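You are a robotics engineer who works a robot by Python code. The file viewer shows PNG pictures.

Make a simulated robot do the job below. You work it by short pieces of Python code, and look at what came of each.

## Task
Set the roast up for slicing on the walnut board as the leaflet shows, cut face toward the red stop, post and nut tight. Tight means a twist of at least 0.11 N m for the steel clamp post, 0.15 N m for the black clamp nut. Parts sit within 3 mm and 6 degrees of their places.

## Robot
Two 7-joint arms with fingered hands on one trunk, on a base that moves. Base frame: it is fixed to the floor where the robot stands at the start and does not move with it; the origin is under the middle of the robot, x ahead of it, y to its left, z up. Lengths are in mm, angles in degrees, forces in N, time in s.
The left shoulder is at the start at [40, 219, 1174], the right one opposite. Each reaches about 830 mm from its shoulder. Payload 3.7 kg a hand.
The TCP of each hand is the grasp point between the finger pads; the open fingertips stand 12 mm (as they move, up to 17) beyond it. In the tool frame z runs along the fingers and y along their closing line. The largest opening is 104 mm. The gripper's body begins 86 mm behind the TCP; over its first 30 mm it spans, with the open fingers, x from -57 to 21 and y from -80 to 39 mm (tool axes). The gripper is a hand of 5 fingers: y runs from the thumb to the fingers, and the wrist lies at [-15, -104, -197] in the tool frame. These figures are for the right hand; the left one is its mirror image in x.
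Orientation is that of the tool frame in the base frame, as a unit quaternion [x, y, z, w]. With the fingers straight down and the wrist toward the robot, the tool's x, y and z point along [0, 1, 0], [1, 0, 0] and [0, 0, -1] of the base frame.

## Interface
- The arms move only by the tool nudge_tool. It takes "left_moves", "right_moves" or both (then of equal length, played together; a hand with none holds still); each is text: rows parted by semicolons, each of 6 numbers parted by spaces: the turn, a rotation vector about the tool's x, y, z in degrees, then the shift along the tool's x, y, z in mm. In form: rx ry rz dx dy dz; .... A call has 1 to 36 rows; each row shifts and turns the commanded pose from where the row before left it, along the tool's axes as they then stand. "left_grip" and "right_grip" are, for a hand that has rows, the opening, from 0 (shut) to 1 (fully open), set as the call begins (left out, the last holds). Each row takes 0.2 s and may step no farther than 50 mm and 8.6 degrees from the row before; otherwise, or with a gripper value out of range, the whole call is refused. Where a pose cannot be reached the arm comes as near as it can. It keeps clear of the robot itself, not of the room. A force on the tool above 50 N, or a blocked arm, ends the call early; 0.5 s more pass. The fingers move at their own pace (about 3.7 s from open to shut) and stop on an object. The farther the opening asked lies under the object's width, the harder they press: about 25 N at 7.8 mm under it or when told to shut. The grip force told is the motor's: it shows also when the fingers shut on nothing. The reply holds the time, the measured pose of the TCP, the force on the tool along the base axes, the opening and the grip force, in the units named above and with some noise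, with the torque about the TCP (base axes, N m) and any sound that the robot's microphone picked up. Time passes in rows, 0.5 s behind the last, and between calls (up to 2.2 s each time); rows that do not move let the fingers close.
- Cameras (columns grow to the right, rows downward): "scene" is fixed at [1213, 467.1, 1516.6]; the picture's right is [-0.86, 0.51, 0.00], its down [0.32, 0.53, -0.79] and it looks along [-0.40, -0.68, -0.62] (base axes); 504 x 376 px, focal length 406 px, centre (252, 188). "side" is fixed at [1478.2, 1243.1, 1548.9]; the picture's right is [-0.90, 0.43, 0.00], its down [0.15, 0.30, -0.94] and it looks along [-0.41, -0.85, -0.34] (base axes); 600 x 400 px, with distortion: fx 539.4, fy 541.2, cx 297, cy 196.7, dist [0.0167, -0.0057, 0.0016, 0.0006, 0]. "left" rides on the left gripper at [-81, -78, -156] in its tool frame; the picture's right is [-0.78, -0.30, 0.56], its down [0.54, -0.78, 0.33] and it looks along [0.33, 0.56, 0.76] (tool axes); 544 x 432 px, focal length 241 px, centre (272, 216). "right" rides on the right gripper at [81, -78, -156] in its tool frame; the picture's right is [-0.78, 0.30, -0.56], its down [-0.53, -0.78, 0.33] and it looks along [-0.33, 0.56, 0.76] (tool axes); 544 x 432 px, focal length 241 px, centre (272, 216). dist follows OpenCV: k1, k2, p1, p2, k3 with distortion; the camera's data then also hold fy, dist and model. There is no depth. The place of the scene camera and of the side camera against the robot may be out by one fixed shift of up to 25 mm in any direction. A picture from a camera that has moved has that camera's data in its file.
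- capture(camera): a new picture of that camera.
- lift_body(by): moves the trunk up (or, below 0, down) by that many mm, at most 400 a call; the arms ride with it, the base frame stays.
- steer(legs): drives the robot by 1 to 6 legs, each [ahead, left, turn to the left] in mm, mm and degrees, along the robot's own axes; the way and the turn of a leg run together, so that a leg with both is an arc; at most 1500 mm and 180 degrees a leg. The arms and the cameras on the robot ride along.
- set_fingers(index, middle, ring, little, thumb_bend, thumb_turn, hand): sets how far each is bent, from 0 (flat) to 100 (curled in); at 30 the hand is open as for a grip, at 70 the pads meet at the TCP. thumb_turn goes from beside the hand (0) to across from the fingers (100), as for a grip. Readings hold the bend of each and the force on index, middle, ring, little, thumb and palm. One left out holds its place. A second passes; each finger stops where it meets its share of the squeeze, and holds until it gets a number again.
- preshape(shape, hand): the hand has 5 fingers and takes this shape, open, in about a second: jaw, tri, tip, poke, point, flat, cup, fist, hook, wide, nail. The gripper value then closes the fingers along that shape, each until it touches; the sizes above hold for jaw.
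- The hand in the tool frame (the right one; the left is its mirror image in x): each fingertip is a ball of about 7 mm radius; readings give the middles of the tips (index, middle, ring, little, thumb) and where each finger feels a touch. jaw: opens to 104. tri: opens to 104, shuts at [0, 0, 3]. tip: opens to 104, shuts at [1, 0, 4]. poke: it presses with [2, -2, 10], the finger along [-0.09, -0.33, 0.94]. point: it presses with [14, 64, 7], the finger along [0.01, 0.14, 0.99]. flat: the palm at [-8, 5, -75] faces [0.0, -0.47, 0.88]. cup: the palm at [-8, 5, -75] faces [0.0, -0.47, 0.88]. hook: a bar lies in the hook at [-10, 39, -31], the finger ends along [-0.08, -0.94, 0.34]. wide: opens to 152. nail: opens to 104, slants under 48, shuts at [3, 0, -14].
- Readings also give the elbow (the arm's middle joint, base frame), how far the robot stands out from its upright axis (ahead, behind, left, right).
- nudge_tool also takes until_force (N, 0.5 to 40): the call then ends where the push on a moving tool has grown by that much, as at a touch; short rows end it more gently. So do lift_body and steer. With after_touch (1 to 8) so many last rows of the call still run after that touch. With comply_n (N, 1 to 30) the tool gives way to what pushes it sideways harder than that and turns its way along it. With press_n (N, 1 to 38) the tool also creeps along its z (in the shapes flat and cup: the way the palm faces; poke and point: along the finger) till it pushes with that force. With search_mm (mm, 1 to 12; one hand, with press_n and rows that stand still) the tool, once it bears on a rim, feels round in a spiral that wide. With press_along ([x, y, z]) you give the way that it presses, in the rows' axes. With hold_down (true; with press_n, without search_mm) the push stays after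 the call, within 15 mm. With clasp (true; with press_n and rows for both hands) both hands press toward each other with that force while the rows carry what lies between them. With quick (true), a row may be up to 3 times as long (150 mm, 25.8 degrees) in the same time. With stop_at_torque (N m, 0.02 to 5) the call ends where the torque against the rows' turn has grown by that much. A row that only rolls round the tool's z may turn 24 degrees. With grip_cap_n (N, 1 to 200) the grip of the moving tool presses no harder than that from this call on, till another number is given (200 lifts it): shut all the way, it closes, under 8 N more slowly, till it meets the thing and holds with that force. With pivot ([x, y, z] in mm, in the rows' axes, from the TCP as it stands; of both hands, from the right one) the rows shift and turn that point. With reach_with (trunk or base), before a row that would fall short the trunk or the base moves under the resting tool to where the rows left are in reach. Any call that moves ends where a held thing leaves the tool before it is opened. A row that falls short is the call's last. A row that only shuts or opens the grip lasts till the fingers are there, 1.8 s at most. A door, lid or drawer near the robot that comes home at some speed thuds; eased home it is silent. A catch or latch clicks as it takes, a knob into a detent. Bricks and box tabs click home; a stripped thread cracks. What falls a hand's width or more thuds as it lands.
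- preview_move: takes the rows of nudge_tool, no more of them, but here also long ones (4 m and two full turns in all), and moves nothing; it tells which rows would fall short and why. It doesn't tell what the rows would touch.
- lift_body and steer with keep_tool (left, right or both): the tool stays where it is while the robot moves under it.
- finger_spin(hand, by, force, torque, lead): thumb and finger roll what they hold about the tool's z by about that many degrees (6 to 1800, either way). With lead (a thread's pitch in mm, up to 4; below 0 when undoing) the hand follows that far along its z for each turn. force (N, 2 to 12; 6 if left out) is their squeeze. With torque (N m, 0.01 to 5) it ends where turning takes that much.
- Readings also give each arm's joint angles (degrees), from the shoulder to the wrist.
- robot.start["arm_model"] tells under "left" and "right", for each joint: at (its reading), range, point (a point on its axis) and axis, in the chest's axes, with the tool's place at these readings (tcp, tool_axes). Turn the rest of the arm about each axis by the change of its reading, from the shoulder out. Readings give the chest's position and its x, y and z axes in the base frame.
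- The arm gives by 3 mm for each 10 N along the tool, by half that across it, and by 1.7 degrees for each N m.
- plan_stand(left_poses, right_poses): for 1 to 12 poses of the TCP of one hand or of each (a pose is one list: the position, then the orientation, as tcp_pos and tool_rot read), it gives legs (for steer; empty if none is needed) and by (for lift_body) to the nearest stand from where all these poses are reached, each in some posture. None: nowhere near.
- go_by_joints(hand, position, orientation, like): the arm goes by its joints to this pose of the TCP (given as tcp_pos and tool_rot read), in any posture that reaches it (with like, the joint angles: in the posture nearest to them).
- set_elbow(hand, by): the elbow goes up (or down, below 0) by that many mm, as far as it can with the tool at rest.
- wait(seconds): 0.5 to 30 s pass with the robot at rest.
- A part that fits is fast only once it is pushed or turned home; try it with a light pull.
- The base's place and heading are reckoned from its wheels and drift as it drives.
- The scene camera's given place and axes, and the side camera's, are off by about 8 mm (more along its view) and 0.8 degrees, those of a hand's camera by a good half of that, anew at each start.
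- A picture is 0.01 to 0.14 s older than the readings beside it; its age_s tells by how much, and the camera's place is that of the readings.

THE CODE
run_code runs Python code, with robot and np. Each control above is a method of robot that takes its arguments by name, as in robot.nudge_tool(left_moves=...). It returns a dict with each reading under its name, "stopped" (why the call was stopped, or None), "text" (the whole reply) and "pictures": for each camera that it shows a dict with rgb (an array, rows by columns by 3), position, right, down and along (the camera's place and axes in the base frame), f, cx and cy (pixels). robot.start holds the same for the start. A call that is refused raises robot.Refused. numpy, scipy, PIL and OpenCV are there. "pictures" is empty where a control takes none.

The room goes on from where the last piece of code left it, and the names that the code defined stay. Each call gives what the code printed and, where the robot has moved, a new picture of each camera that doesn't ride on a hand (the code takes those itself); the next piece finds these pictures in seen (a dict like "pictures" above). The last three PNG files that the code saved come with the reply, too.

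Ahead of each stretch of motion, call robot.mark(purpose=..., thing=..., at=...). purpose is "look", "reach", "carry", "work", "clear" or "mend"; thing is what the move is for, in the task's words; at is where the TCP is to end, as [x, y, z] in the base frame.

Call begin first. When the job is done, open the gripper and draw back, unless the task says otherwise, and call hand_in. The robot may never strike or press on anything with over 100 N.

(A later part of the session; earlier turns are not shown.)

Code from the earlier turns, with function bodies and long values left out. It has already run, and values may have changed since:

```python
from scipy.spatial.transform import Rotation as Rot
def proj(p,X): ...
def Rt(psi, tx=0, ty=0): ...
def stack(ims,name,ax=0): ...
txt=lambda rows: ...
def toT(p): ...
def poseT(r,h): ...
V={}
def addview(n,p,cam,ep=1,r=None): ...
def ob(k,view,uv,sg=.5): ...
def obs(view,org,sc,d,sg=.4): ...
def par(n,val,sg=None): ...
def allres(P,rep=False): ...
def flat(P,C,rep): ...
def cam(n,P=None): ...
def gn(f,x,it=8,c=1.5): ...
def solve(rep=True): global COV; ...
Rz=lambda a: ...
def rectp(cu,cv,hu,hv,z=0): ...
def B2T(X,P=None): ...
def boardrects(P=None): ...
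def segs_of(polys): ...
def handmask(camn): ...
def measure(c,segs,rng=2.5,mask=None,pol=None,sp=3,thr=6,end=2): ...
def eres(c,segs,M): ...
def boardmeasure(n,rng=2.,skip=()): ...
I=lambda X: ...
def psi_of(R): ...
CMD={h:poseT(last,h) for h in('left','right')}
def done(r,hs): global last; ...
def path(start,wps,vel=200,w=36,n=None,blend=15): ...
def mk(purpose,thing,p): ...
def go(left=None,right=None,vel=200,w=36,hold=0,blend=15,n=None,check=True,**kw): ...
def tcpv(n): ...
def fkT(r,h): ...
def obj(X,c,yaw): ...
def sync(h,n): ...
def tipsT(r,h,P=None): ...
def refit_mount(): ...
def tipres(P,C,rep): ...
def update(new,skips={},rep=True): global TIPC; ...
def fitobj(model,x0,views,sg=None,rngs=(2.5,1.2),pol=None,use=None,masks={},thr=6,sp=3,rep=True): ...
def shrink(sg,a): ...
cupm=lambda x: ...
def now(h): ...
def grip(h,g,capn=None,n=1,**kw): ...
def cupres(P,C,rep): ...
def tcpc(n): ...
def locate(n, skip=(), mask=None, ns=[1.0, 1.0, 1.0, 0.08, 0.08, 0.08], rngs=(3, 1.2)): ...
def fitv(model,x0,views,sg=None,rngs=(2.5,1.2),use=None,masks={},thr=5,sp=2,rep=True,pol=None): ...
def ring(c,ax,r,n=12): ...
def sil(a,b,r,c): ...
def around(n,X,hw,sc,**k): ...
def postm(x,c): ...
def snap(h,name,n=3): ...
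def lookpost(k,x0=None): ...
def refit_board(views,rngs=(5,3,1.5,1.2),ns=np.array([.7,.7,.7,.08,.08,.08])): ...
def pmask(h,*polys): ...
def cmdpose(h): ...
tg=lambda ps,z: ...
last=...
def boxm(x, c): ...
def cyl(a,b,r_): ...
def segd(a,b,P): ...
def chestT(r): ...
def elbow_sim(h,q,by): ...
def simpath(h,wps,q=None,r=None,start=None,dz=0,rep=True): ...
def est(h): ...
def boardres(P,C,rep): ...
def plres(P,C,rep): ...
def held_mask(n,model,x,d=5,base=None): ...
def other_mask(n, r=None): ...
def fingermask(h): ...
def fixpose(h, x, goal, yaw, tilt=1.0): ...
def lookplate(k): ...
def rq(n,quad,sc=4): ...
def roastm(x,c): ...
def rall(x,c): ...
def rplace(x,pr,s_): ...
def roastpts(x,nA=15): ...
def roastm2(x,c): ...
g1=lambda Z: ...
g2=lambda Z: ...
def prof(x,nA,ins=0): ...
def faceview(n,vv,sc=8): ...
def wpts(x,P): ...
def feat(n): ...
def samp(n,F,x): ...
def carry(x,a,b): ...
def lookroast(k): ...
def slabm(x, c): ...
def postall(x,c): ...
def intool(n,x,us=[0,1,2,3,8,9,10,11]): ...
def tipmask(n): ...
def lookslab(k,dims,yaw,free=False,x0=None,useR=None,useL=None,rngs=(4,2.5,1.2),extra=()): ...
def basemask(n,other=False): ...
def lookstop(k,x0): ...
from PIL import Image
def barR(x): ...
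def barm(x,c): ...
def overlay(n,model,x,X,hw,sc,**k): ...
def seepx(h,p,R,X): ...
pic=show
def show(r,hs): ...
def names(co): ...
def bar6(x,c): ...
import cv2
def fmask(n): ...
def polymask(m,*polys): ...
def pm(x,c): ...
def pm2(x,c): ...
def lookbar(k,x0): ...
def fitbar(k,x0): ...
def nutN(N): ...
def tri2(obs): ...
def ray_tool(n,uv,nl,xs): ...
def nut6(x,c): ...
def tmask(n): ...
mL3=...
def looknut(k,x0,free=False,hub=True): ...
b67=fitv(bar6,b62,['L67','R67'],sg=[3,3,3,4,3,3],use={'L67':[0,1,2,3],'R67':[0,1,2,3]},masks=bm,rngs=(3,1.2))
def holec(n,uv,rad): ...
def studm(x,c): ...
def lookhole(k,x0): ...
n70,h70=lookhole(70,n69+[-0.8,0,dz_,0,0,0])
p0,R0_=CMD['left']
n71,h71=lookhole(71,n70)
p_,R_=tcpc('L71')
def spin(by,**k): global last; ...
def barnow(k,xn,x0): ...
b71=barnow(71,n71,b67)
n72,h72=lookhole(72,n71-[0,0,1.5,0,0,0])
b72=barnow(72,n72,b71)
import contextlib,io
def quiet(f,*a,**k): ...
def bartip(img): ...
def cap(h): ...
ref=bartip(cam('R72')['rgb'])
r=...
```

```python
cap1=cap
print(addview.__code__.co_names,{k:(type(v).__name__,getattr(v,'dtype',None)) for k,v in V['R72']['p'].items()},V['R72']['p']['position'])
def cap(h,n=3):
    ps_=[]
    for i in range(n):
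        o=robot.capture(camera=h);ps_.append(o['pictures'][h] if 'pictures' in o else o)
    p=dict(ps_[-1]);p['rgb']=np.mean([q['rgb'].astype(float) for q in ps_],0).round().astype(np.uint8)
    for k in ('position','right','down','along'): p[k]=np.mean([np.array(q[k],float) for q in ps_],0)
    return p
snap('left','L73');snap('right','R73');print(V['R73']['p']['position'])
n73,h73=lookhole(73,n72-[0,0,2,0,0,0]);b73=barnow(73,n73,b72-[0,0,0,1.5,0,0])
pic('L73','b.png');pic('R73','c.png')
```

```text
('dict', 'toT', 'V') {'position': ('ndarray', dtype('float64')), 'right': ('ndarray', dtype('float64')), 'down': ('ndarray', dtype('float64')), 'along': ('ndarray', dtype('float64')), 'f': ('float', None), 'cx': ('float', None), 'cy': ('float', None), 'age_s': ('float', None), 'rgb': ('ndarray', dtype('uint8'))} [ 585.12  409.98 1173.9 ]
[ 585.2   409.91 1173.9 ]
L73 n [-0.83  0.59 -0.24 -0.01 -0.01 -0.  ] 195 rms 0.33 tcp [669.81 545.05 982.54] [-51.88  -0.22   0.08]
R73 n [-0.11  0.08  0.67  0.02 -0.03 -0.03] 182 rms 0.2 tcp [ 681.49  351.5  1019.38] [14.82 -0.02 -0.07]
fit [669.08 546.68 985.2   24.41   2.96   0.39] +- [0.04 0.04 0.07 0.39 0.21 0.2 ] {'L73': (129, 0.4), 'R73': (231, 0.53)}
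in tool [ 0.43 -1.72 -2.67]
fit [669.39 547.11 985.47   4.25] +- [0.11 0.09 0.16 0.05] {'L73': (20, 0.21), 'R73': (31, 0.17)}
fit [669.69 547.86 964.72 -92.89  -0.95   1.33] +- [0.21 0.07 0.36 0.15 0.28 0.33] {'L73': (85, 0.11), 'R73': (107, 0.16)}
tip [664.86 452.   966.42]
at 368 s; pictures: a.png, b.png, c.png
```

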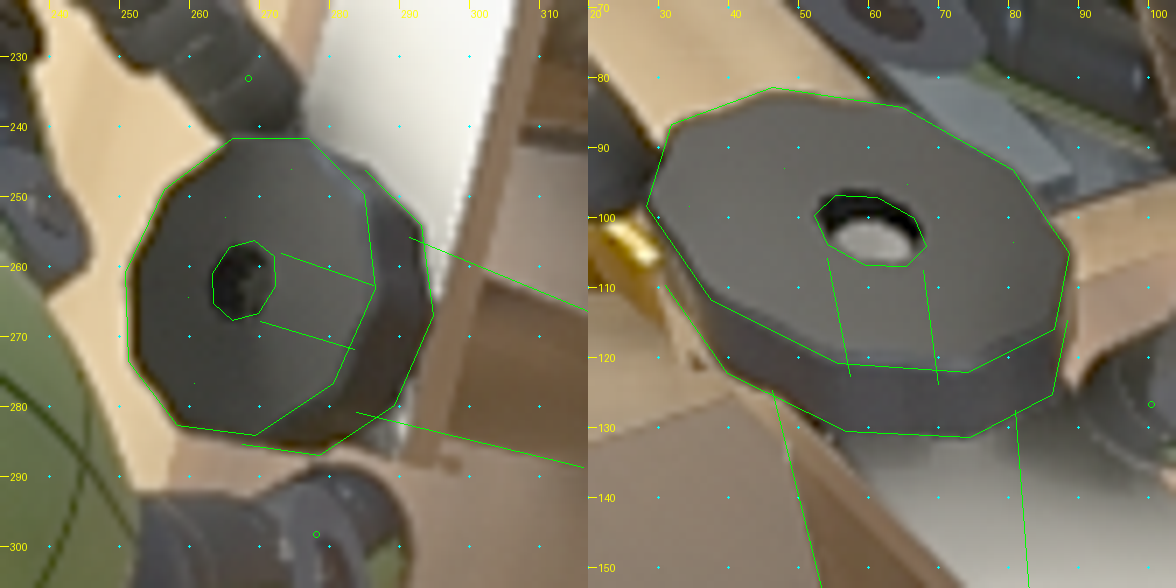

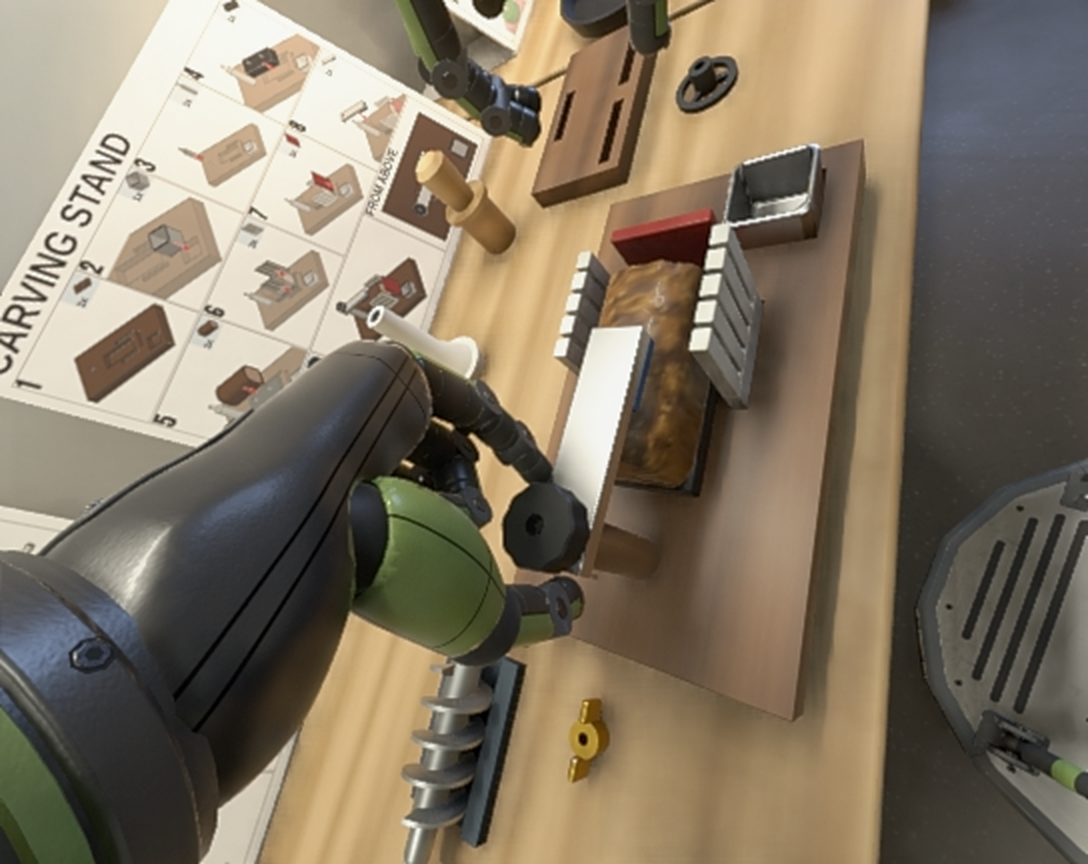

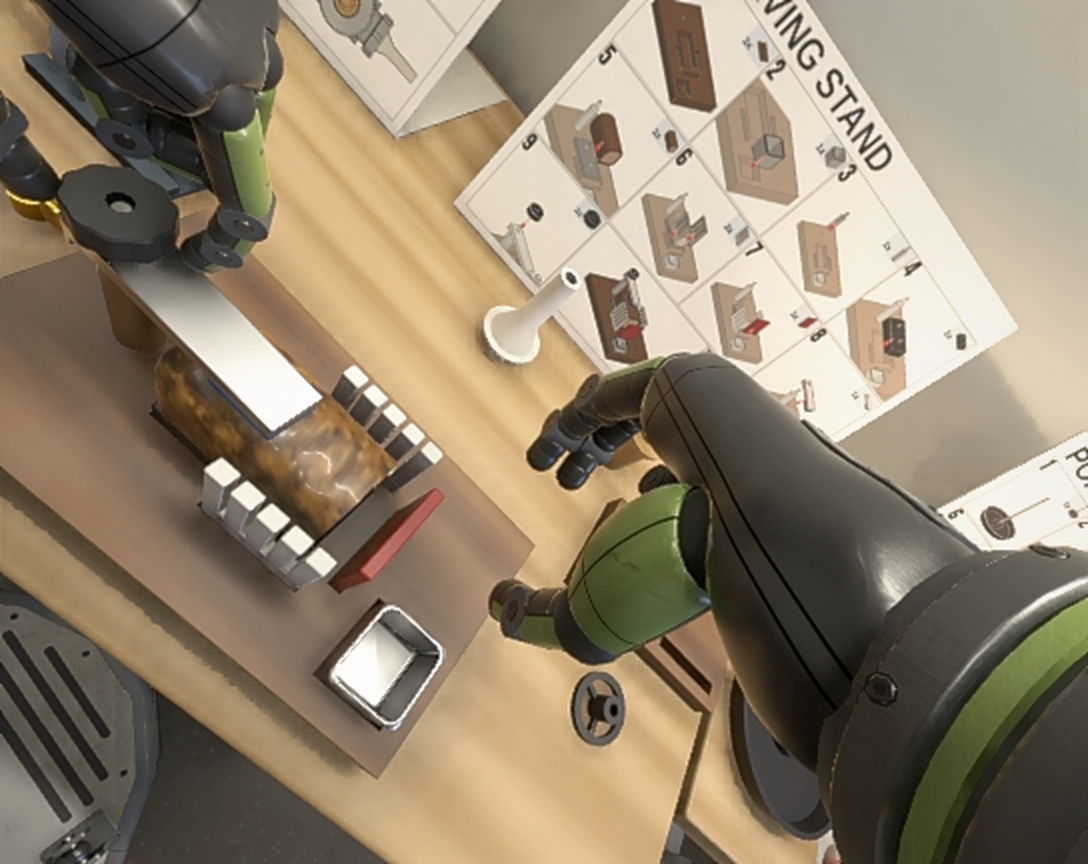

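```python
for ty in (30,-30):
    R_=Rt(0,0,ty);print(ty,R_.apply([81,-78,-156]),R_.apply([-52,11,-37]),R_.apply([-15,-104,-197]))
ty=30 if Rt(0,0,30).apply([0,0,-1])[1]<0 else -30
RH=Rt(0,0,ty);ph=np.array([666.5,467,966.5])
print('cam L',cam('L73')['position'],'cam R',ph+RH.apply([81,-78,-156]))
for nm,t in [('little pip',[-52,11,-37]),('ring pip',[-38,23,-30]),('mid pip',[-12,15,-25]),('little low',[-58,5,-30]),('index',[0,25,4]),('thumb',[0,-26,3]),('idx mcp',[24,35,-70])]: print(nm,ph+RH.apply(t))
wpsR=[(ph+[0,-12,38],RH),(ph+[0,0,16],RH)]
simpath('right',wpsR+[(ph,RH)])
```

```text
30 [-78.    -7.85 175.6 ] [ 11.   -63.53   6.04] [-104.   -111.49  163.11]
-30 [-78.   148.15  94.6 ] [ 11.   -26.53  58.04] [-104.     85.51  178.11]
cam L [ 555.83  556.46 1135.46] cam R [ 588.5   459.15 1142.1 ]
little pip [677.5  403.47 972.54]
ring pip [689.5  419.09 973.48]
mid pip [681.5  444.11 982.15]
little low [671.5  401.77 963.48]
index [691.5  469.   963.04]
thumb [640.5 468.5 963.9]
idx mcp [ 701.5   452.78 1039.12]
[ 666.  455. 1004.] e 0.1 [  97.   33. -110.  127. -140.   47.  -67.] elb [ 491.   71. 1252.] axis dist upper/fore/hand/cam [669. 494. 358. 396.] jm 17
[666. 467. 982.] e 0.0 [  93.   31. -110.  126. -145.   49.  -65.] elb [ 502.   82. 1232.] axis dist upper/fore/hand/cam [669. 477. 345. 377.] jm 17
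[666. 467. 966.] e 0.0 [  90.   31. -111.  125. -148.   48.  -64.] elb [ 503.   82. 1220.] axis dist upper/fore/hand/cam [669. 474. 345. 372.] jm 16
at 368 s; pictures: none, as the robot has not moved
```

```python
RH=Rt(-1,0,27)
mk('reach','clamp bar',ph)
r=robot.preshape(shape='tip',hand='right')
r=go(right=[(ph+[2,-22,46],RH),(ph+[0,0,20],RH)],vel=70,w=20,hold=1,right_grip=0.36)
show(r,['left']);print(r['right_fingertips'])
snap('left','L74');snap('right','R74');pic('L74','b.png');pic('R74','c.png')
```

```text
t 371.8 stopped None chest z 1225.5 {"right joints allow a turn about the tool's z of": [360.0, -150.0]}
right [668.22 468.76 986.6 ] [-0.93 -0.08 26.69] cmd [666.5 467.  986.5] [-1.  0. 27.]
   F [-0.07  0.07  0.1 ] T [-0.02 -0.01 -0.01] w 38.2 g 0.0 [0.1, 0.1, 0.1, 0.0, 0.0, 0.0] 
   q [95.7, 27.7, -110.4, 126.0, -142.2, 53.1, -63.6] elb [ 513.   94. 1246.]
t 371.8 stopped None chest z 1225.5 {"right joints allow a turn about the tool's z of": [360.0, -150.0]}
left [670.03 545.39 982.6 ] [-51.88  -0.11   0.01] cmd [668.66 545.47 983.9 ] [-51.9  -0.2   0.1]
   F [-0.07  0.07  0.5 ] T [ 0.03  0.   -0.02] w 38.5 g 0.0 [0.0, 0.1, 0.0, 0.0, 0.0, 0.0] 
   q [107.6, 56.0, -120.8, 137.3, 51.8, -47.6, 58.8] elb [ 614.  913. 1274.]
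[[0.1, 25.9, 4.0], [-7.6, -3.9, -47.2], [-24.5, -6.5, -54.4], [-36.0, -8.0, -61.5], [-0.5, -27.0, 3.1]]
at 372 s; pictures: scene, side, b.png, c.png
```

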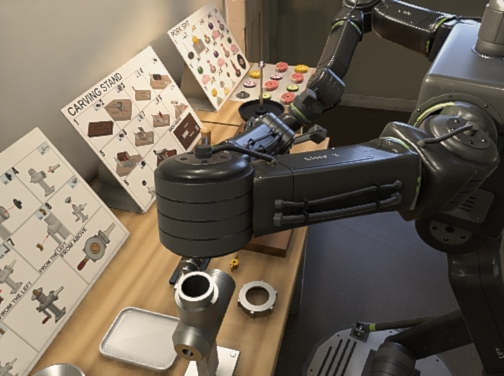

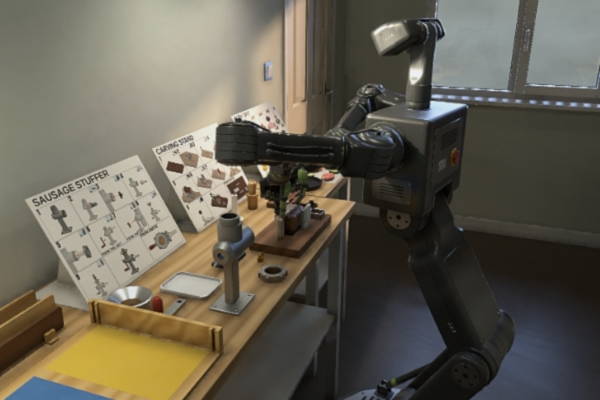

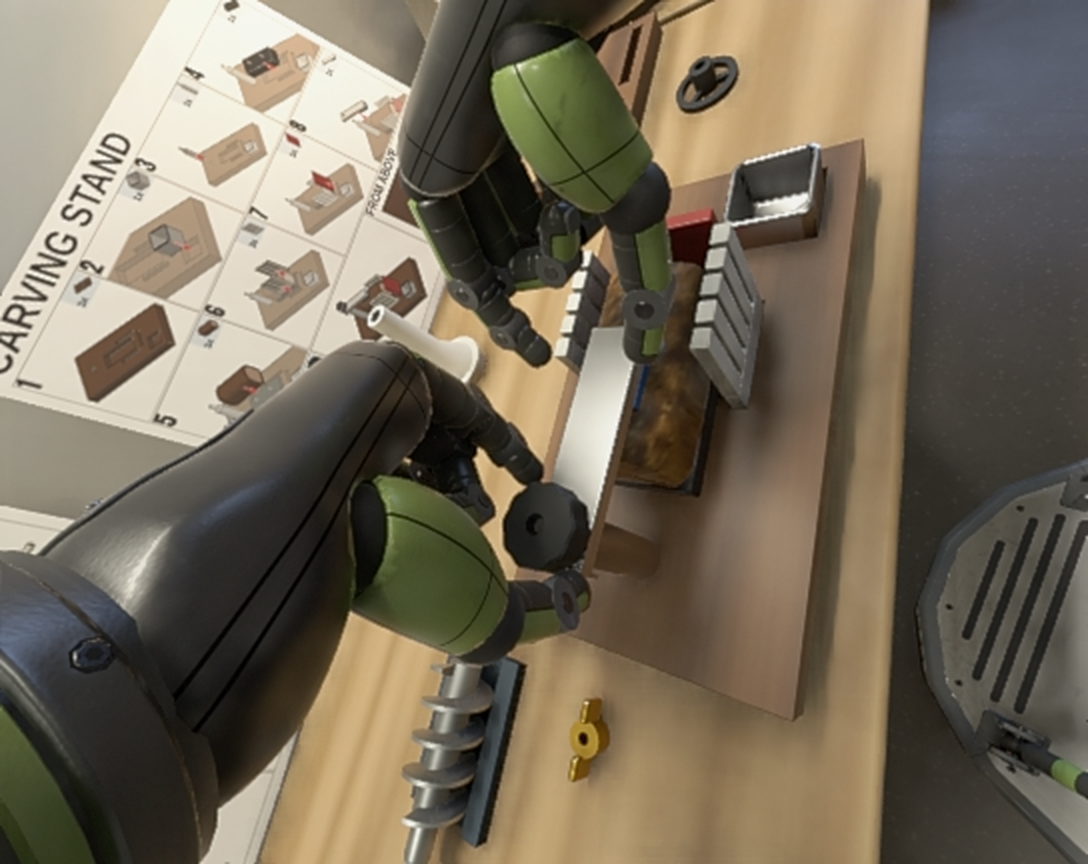

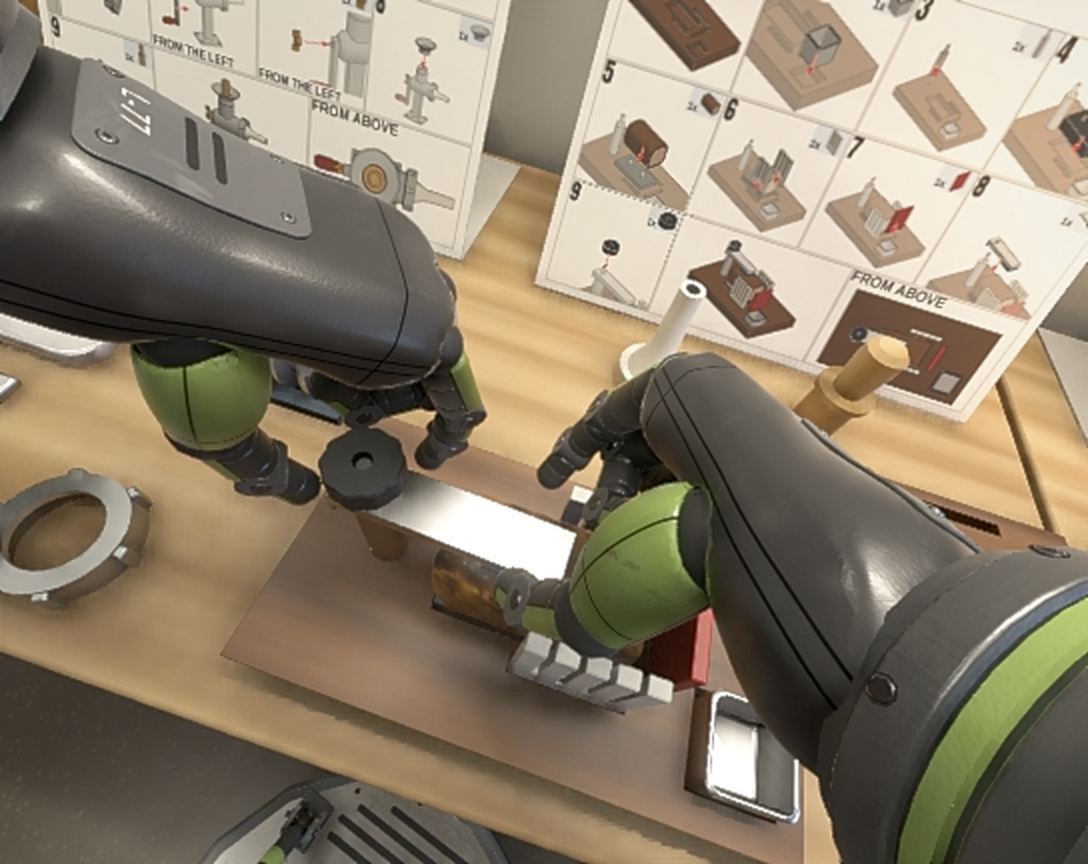

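```python
mR4=polymask(fmask('R74'),[[0,0],[460,270],[490,440],[440,475],[600,480],[720,600],[810,690],[810,830],[680,790],[680,720],[500,680],[420,610],[360,560],[320,510],[230,500],[0,340]])
locate('R74',skip=(1,5),mask=mR4)
p_,R_=tcpc('R74')
dd=np.array([669.0,469,966.8])-p_;print(dd)
assert np.abs(dd[:2]).max()<3
r=go(right=[(CMD['right'][0]+dd,RH)],vel=20,until_force=2.5)
if not r['stopped']:
    r=grip('right',0.0,10)
snap('left','L75');snap('right','R75');pic('L75','b.png');pic('R75','c.png')
```

```text
R74 n [-0.36  0.6  -0.72 -0.05 -0.06 -0.14] 134 rms 0.24 tcp [668.7  468.   986.75] [-0.9  -0.02 26.7 ]
[  0.3    1.   -19.95]
t 373.5 stopped None chest z 1225.4 {"right joints allow a turn about the tool's z of": [300.0, -140.0]}
right [667.59 468.82 965.4 ] [-0.93 -0.08 26.69] cmd [666.8  468.   966.55] [-1.  0. 27.]
   F [0.21 0.36 0.4 ] T [-0.03  0.04 -0.02] w 38.2 g 0.0 [0.0, 0.0, 0.1, 0.1, 0.1, 0.1] 
   q [92.2, 27.2, -111.3, 124.7, -146.2, 53.0, -62.9] elb [ 515.   95. 1229.]
t 375.4 stopped None chest z 1225.5 {"right joints allow a turn about the tool's z of": [300.0, -140.0]}
right [667.73 468.97 965.5 ] [-0.93 -0.08 26.69] cmd [666.8  468.   966.55] [-1.  0. 27.]
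   F [ 0.   -0.06 -0.08] T [ 0.01  0.01 -0.02] w 20.9 g 10.1 [9.0, 0.1, 0.1, 0.1, 8.8, 0.0] [[0.4, 10.5, 4.2], None, None, None, [0.7, -16.0, 2.8]]
   q [92.2, 27.2, -111.3, 124.7, -146.2, 53.0, -62.9] elb [ 515.   95. 1229.]
   tips [[0.1, 13.8, 3.9], [-8.1, -2.9, -52.4], [-25.4, -6.9, -61.4], [-36.1, -7.0, -66.9], [-1.3, -22.1, 2.8]]
at 375 s; pictures: scene, side, b.png, c.png
```

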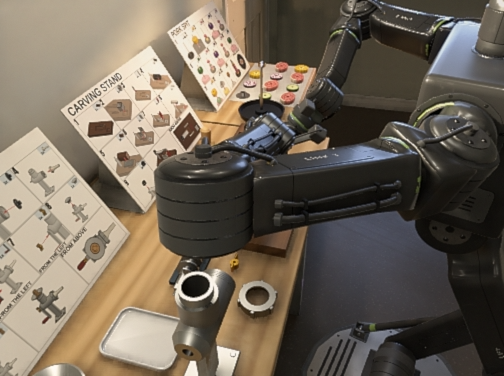

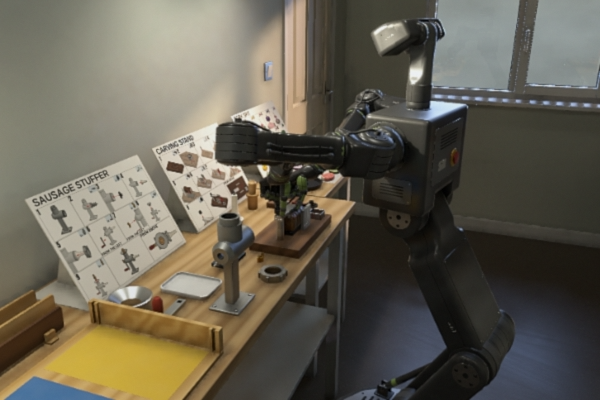

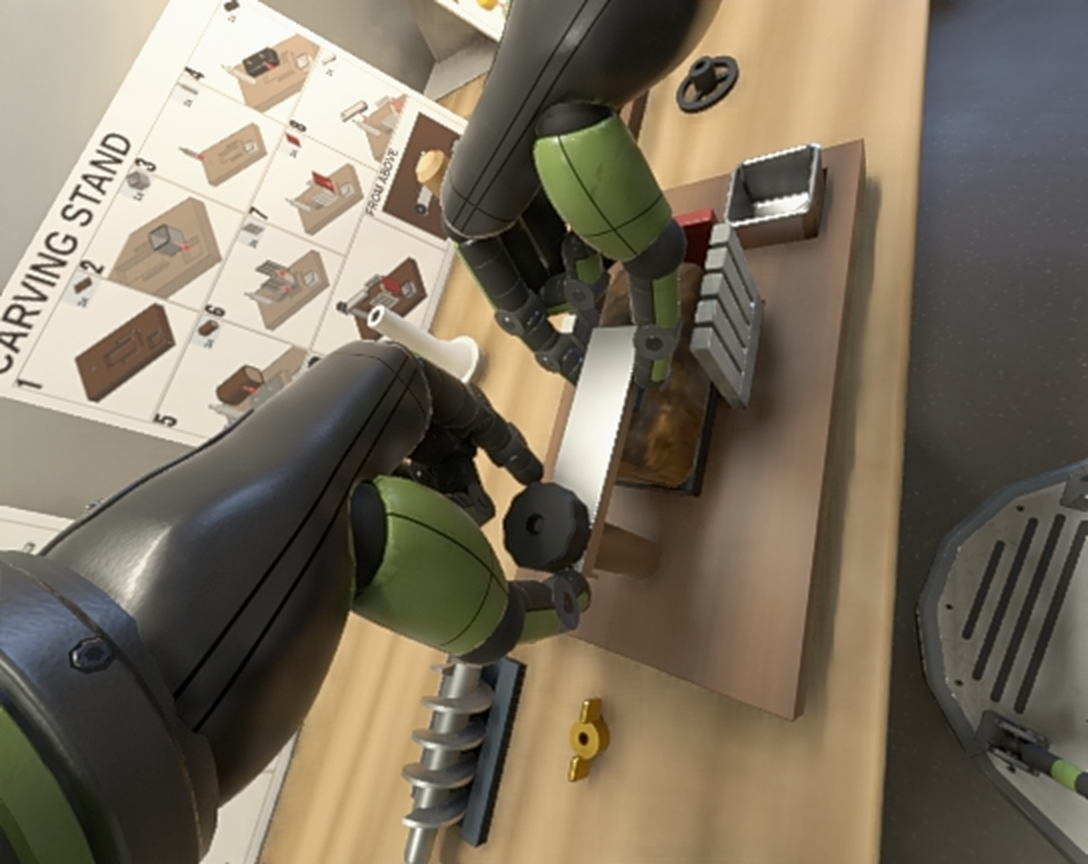

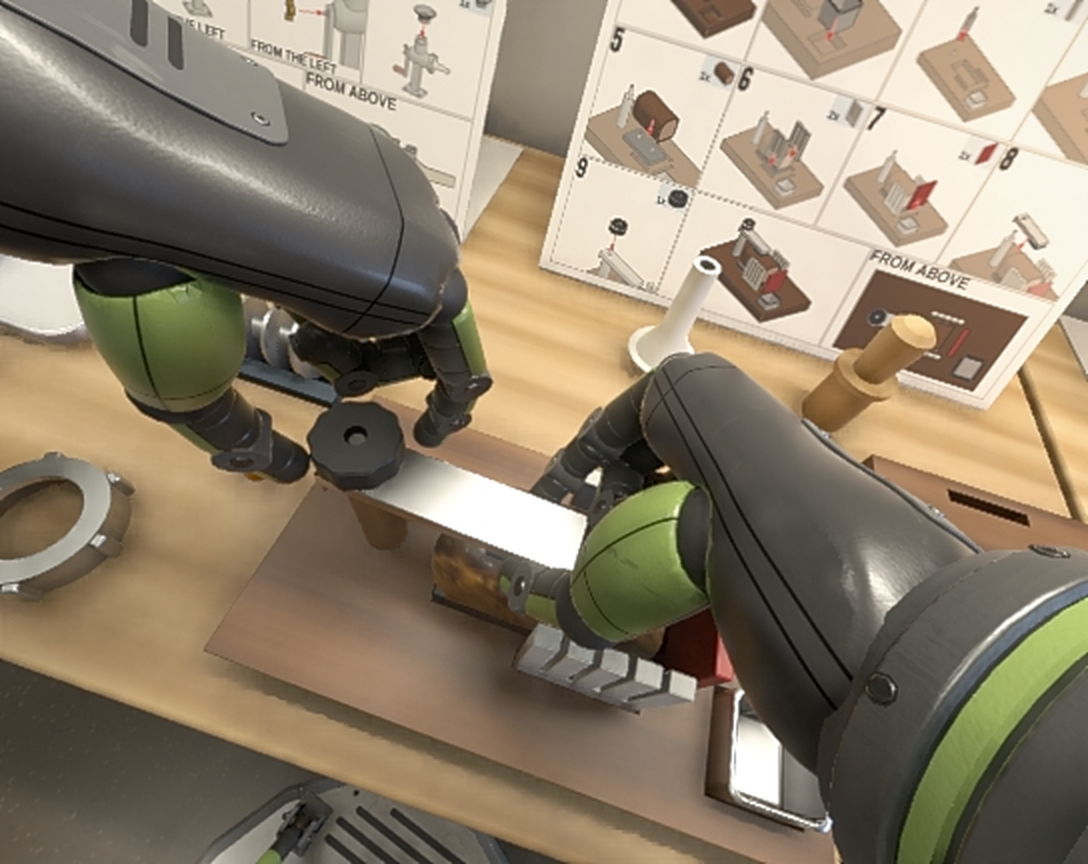

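```python
mL5=polymask(mL3,[[440,0],[730,0],[700,400],[540,400],[440,250]])
def barL(k):
    n='L%d'%k
    if n not in V: snap('left',n);snap('right','R%d'%k)
    quiet(locate,n,skip=(1,5),mask=mL5)
    ms=np.maximum(held_mask(n,nut6,n73,6),tmask(n))
    rr=V[n]['r'];pr,Rr=poseT(rr,'right')
    for i in (0,4):
        q=proj(cam(n),pr+Rr.apply(rr['right_fingertips'][i])).ravel();q2=proj(cam(n),pr+Rr.apply(np.array(rr['right_fingertips'][i])+[0,0,-20])).ravel()
        cv2.line(ms,(int(q[0]),int(q[1])),(int(q2[0]),int(q2[1])),1,26)
    mdl=lambda x,c:bar6(np.r_[x[0],x[1],966.8,x[2],0.2,0],c)
    x=quiet(fitv,mdl,[668.5,547.5,-91.3],[n],sg=[3,3,5],use={n:[0,1,2,3]},masks={n:ms},rngs=(4,2.5,1.2))
    a_=np.radians(x[2]);print(n,'bar',x,'tip',x[:2]+96*np.array([np.cos(a_),np.sin(a_)]));return x
for k in (67,71,72,73,74,75): barL(k)
mk('work','clamp bar',[670.5,469,966])
r=go(right=[(CMD['right'][0]+[2.0,0,0],RH)],vel=3,until_force=5,hold=2)
barL(76)
```

```text
L67 bar [668.02 547.88 -89.9 ] tip [668.18 451.88]
L71 bar [667.64 548.56 -89.95] tip [667.72 452.56]
L72 bar [667.51 548.71 -89.92] tip [667.65 452.71]
L73 bar [668.21 548.18 -92.04] tip [664.8  452.24]
L74 bar [667.99 548.35 -91.9 ] tip [664.8  452.41]
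L75 bar [668.24 548.45 -92.27] tip [664.43 452.53]
t 376.9 stopped None chest z 1225.6 {"right joints allow a turn about the tool's z of": [300.0, -140.0]}
right [668.71 469.13 966.1 ] [-0.93 -0.08 26.69] cmd [668.8  468.   966.55] [-1.  0. 27.]
   F [-0.29  0.69  0.28] T [ 0.01 -0.03 -0.01] w 21.5 g 10.2 [8.7, 0.0, 0.1, 0.1, 9.4, 0.0] [[0.4, 9.7, 3.6], None, None, None, [0.2, -15.7, 2.3]]
   q [92.3, 27.2, -111.3, 124.6, -146.0, 52.8, -63.1] elb [ 514.   96. 1231.]
L76 bar [668.33 548.18 -91.99] tip [665.   452.24]
at 377 s; pictures: scene, side
```

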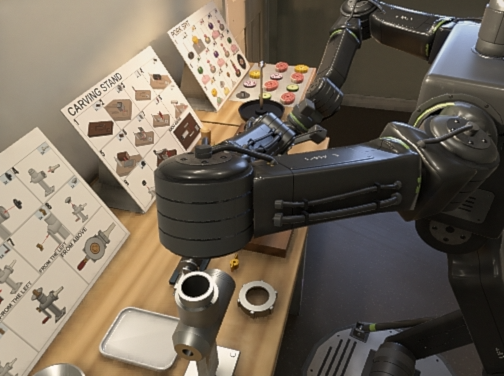

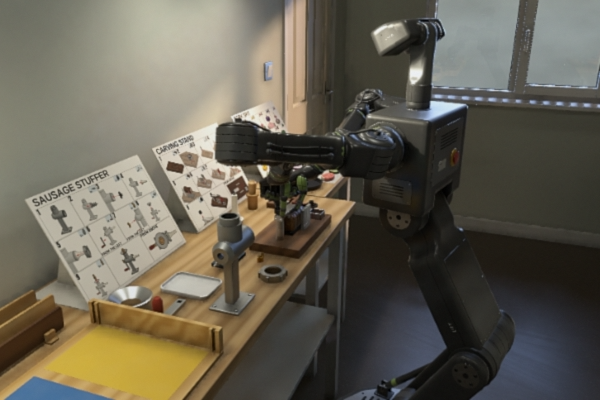

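```python
r=go(right=[(CMD['right'][0]+[2.4,-0.4,-0.3],RH)],vel=3,until_force=5,hold=2)
barL(77)
```

```text
t 378.7 stopped None chest z 1225.7 {"right joints allow a turn about the tool's z of": [300.0, -140.0]}
right [669.88 470.91 965.6 ] [-0.89  0.08 26.88] cmd [671.2  467.6  966.25] [-1.  0. 27.]
   F [-2.97  0.51 -0.36] T [0.01 0.05 0.01] w 18.5 g 10.7 [7.7, 0.1, 0.0, 0.0, 10.6, 0.0] [[1.5, 9.4, 3.9], None, None, None, [0.8, -17.0, 2.7]]
   q [92.4, 27.2, -111.3, 124.0, -145.6, 52.3, -63.5] elb [ 513.   94. 1230.]
L77 bar [668.41 548.11 -91.44] tip [666.   452.14]
at 379 s; pictures: scene, side
```

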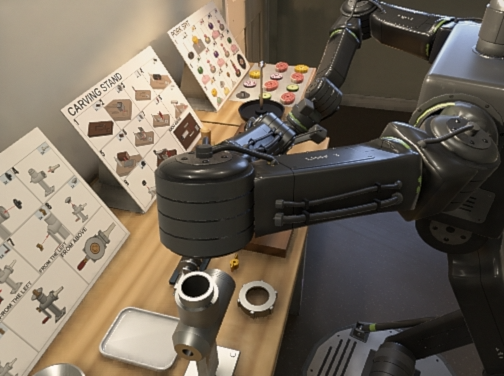

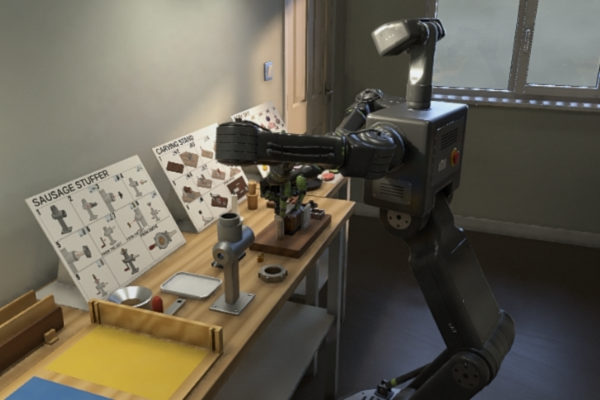

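```python
def dif(a,b,box,sc,f=None,gain=6):
    A_=cam(a)['rgb'].astype(float).mean(2);B_=cam(b)['rgb'].astype(float).mean(2)
    B_*=A_.mean()/B_.mean()
    D_=np.clip(128+gain*(np.sqrt(B_)-np.sqrt(A_))*12,0,255).astype(np.uint8)[box[1]:box[3],box[0]:box[2]]
    return Image.fromarray(D_).convert('RGB').resize((D_.shape[1]*sc,D_.shape[0]*sc),Image.BICUBIC)
bx=(235,60,445,365)
stack([dif('L74','L75',bx,3),dif('L75','L76',bx,3),dif('L76','L77',bx,3)],'a.png',1)
def ecc(a,b,mask,mode=cv2.MOTION_EUCLIDEAN):
    A_=np.sqrt(cam(a)['rgb'].astype(np.float32).mean(2));B_=np.sqrt(cam(b)['rgb'].astype(np.float32).mean(2))
    _,Wm=cv2.findTransformECC(A_,B_,np.eye(2,3,dtype=np.float32),mode,(3,200,1e-7),mask,1)
    yy,xx_=np.nonzero(mask);c_=np.array([xx_.mean(),yy.mean(),1])
    return (Wm@c_-c_[:2]).round(2),round(float(np.degrees(np.arctan2(Wm[1,0],Wm[0,0]))),2)
for k in (73,74,75,76,77):
    n='L%d'%k
    fitv(lambda x,c:nut6(np.r_[x[0],x[1],985.3,x[2],2,0.5],c),[669.1,546.7,24.4],[n],masks={n:tmask(n)},rngs=(1.5,1.2),sp=1,thr=3)
```

```text
fit [668.73 546.89  23.6 ] +- [0.04 0.05 0.71] {'L73': (136, 0.44)}
fit [668.67 547.06  25.3 ] +- [0.05 0.05 0.76] {'L74': (119, 0.46)}
fit [668.44 547.05  24.85] +- [0.05 0.05 0.72] {'L75': (122, 0.48)}
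fit [668.57 546.89  26.44] +- [0.05 0.05 0.73] {'L76': (124, 0.52)}
fit [668.73 546.74  25.13] +- [0.05 0.05 0.74] {'L77': (120, 0.45)}
at 379 s; pictures: a.png
```

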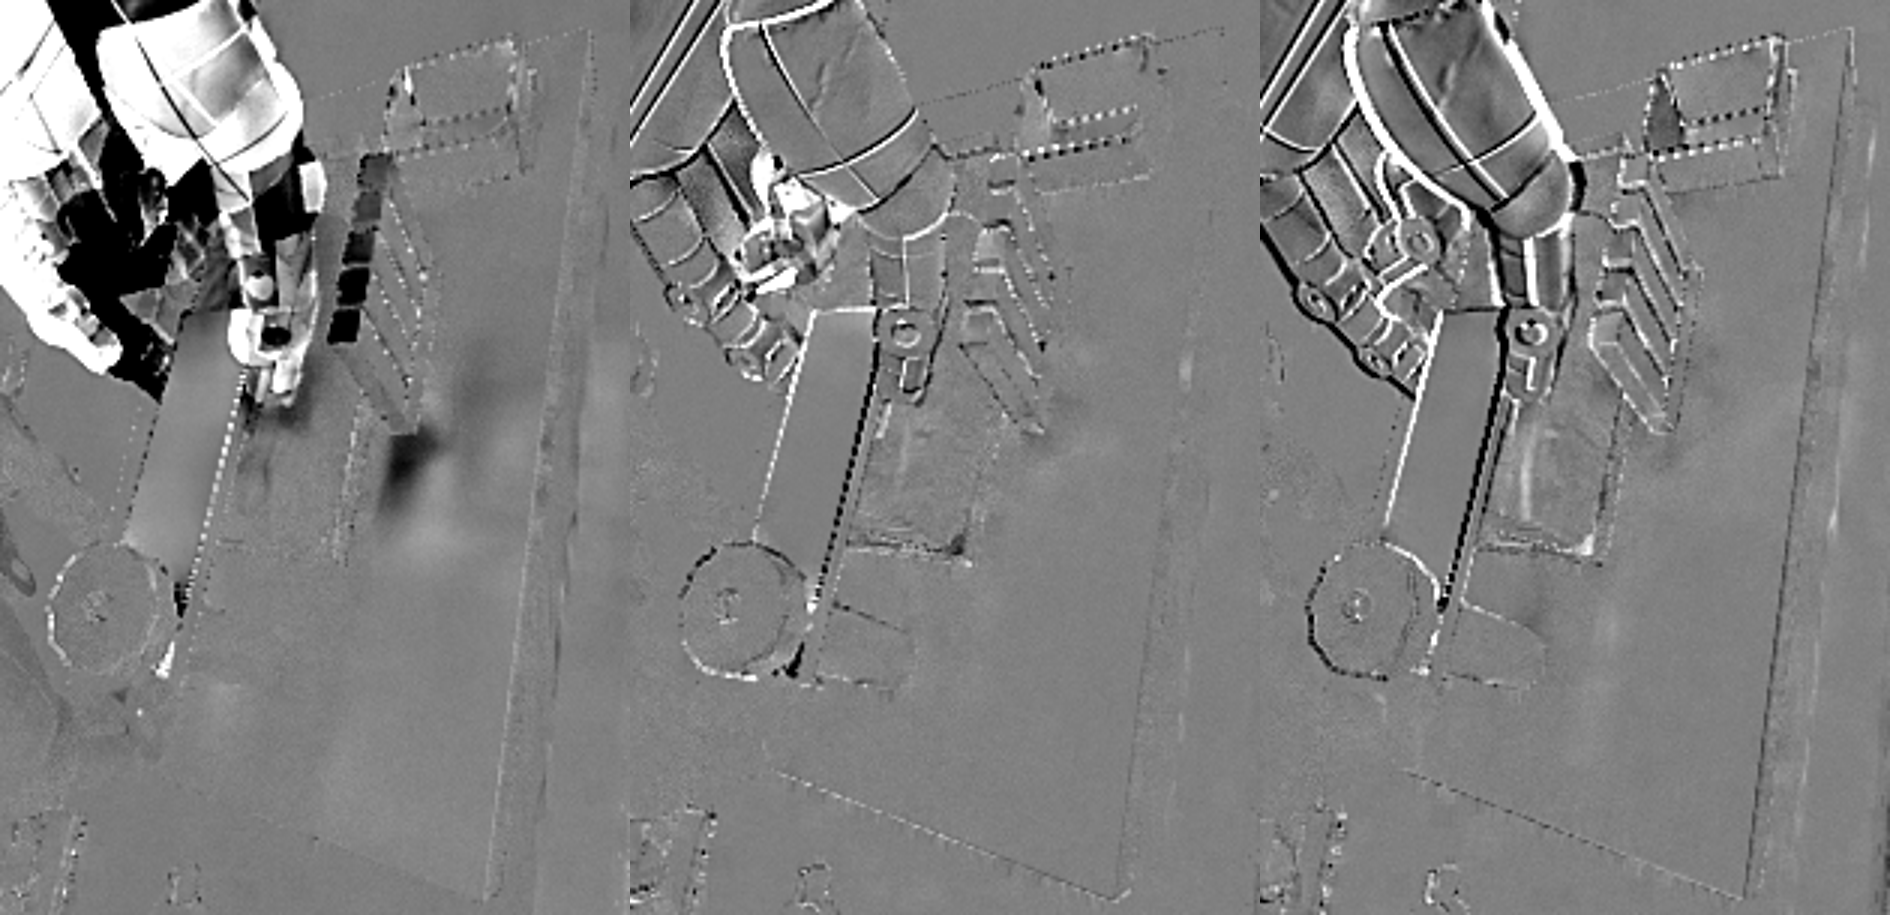

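```python
mk('work','black clamp nut',[669.8,545.2,982.5])
r=grip('left',0.0,25);show(r,['right'])
def twist(deg,step,tq):
    n=int(round(deg/step));ps0=psi_of(poseT(last,'left')[1])[0]
    r=robot.nudge_tool(left_moves=txt([[0,0,step,0,0,0]]*n),pivot=[0.4,-1.7,0],stop_at_torque=tq)
    done(r,['left','right']);d_=psi_of(poseT(r,'left')[1])[0]-ps0;print('turned',-d_,[l for l in r['text'].splitlines() if not l.startswith(('left','right','chest','robot','stands','trunk','time'))])
    p0,R0_=CMD['left'];CMD['left']=(p0,Rot.from_euler('z',d_,degrees=True)*R0_);return r
r=twist(24,1.5,0.16)
barL(78);pic('L78','b.png');pic('R78','c.png')
```

```text
t 380.0 stopped None chest z 1224.8 {"left joints allow a turn about the tool's z of": [20.0, -110.0]}
left [670.  546.8 981.9] [-51.76  -0.11   0.01] cmd [668.66 545.47 983.9 ] [-51.9  -0.2   0.1]
   F [-0.29  0.71  0.38] T [0.03 0.04 0.01] w 28.2 g 25.2 [19.8, 0.0, 0.0, 0.0, 22.0, 0.1] [[-1.7, 16.8, 3.1], None, None, None, [-1.6, -18.4, 2.9]]
   q [107.6, 56.1, -120.8, 137.2, 51.8, -47.6, 58.8] elb [ 612.  915. 1273.]
   tips [[-2.3, 19.9, 3.0], [8.4, -2.5, -53.0], [24.8, -6.9, -59.6], [36.0, -7.1, -66.9], [-0.4, -21.5, 2.7]]
t 380.0 stopped None chest z 1224.8 {"left joints allow a turn about the tool's z of": [20.0, -110.0]}
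right [670.16 471.06 965.6 ] [-0.9   0.06 26.63] cmd [671.2  467.6  966.25] [-1.  0. 27.]
   F [-2.85  0.61  0.11] T [-0.01  0.04  0.06] w 18.5 g 9.8 [7.9, 0.1, 0.0, 0.0, 10.7, 0.1] [[1.2, 9.2, 4.4], None, None, None, [0.0, -17.7, 2.9]]
   q [92.4, 27.2, -111.3, 124.0, -145.6, 52.3, -63.5] elb [ 513.   94. 1230.]
t 385.8 stopped stopped in row 16 (left hand): the torque grew by the amount asked; the commanded pose is now the measured one chest z 1222.1 {"left joints allow a turn about the tool's z of": [0.0, -130.0]}
left [669.01 546.78 981.8 ] [-73.76  -0.25  -0.05] cmd [668.66 545.47 983.9 ] [-51.9  -0.2   0.1]
   F [-2.65  1.58 -0.4 ] T [-0.01 -0.01  0.2 ] w 24.8 g 24.8 [21.7, 0.0, 0.1, 0.0, 24.1, 0.1] [[0.3, 16.4, 2.5], None, None, None, [-1.5, -16.9, 2.9]]
   q [112.0, 57.1, -125.3, 130.5, 76.9, -33.6, 17.8] elb [ 606.  922. 1282.]
right [669.67 471.12 965.2 ] [-1.07 -0.01 26.58] cmd [671.2  467.6  966.25] [-1.  0. 27.]
   F [-2.13  0.24  1.2 ] T [ 0.02  0.01 -0.01] w 20.8 g 9.9 [8.3, 0.0, 0.0, 0.1, 10.4, 0.0] [[1.1, 8.4, 3.7], None, None, None, [0.6, -17.1, 3.3]]
   q [92.5, 27.2, -111.2, 124.2, -145.5, 52.5, -63.4] elb [ 515.   94. 1231.]
turned 22.000460707162915 ['stopped in row 16 (left hand): the torque grew by the amount asked; the commanded pose is now the measured one']
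L78 bar [668.28 548.18 -91.71] tip [665.43 452.22]
at 386 s; pictures: scene, side, b.png, c.png
```

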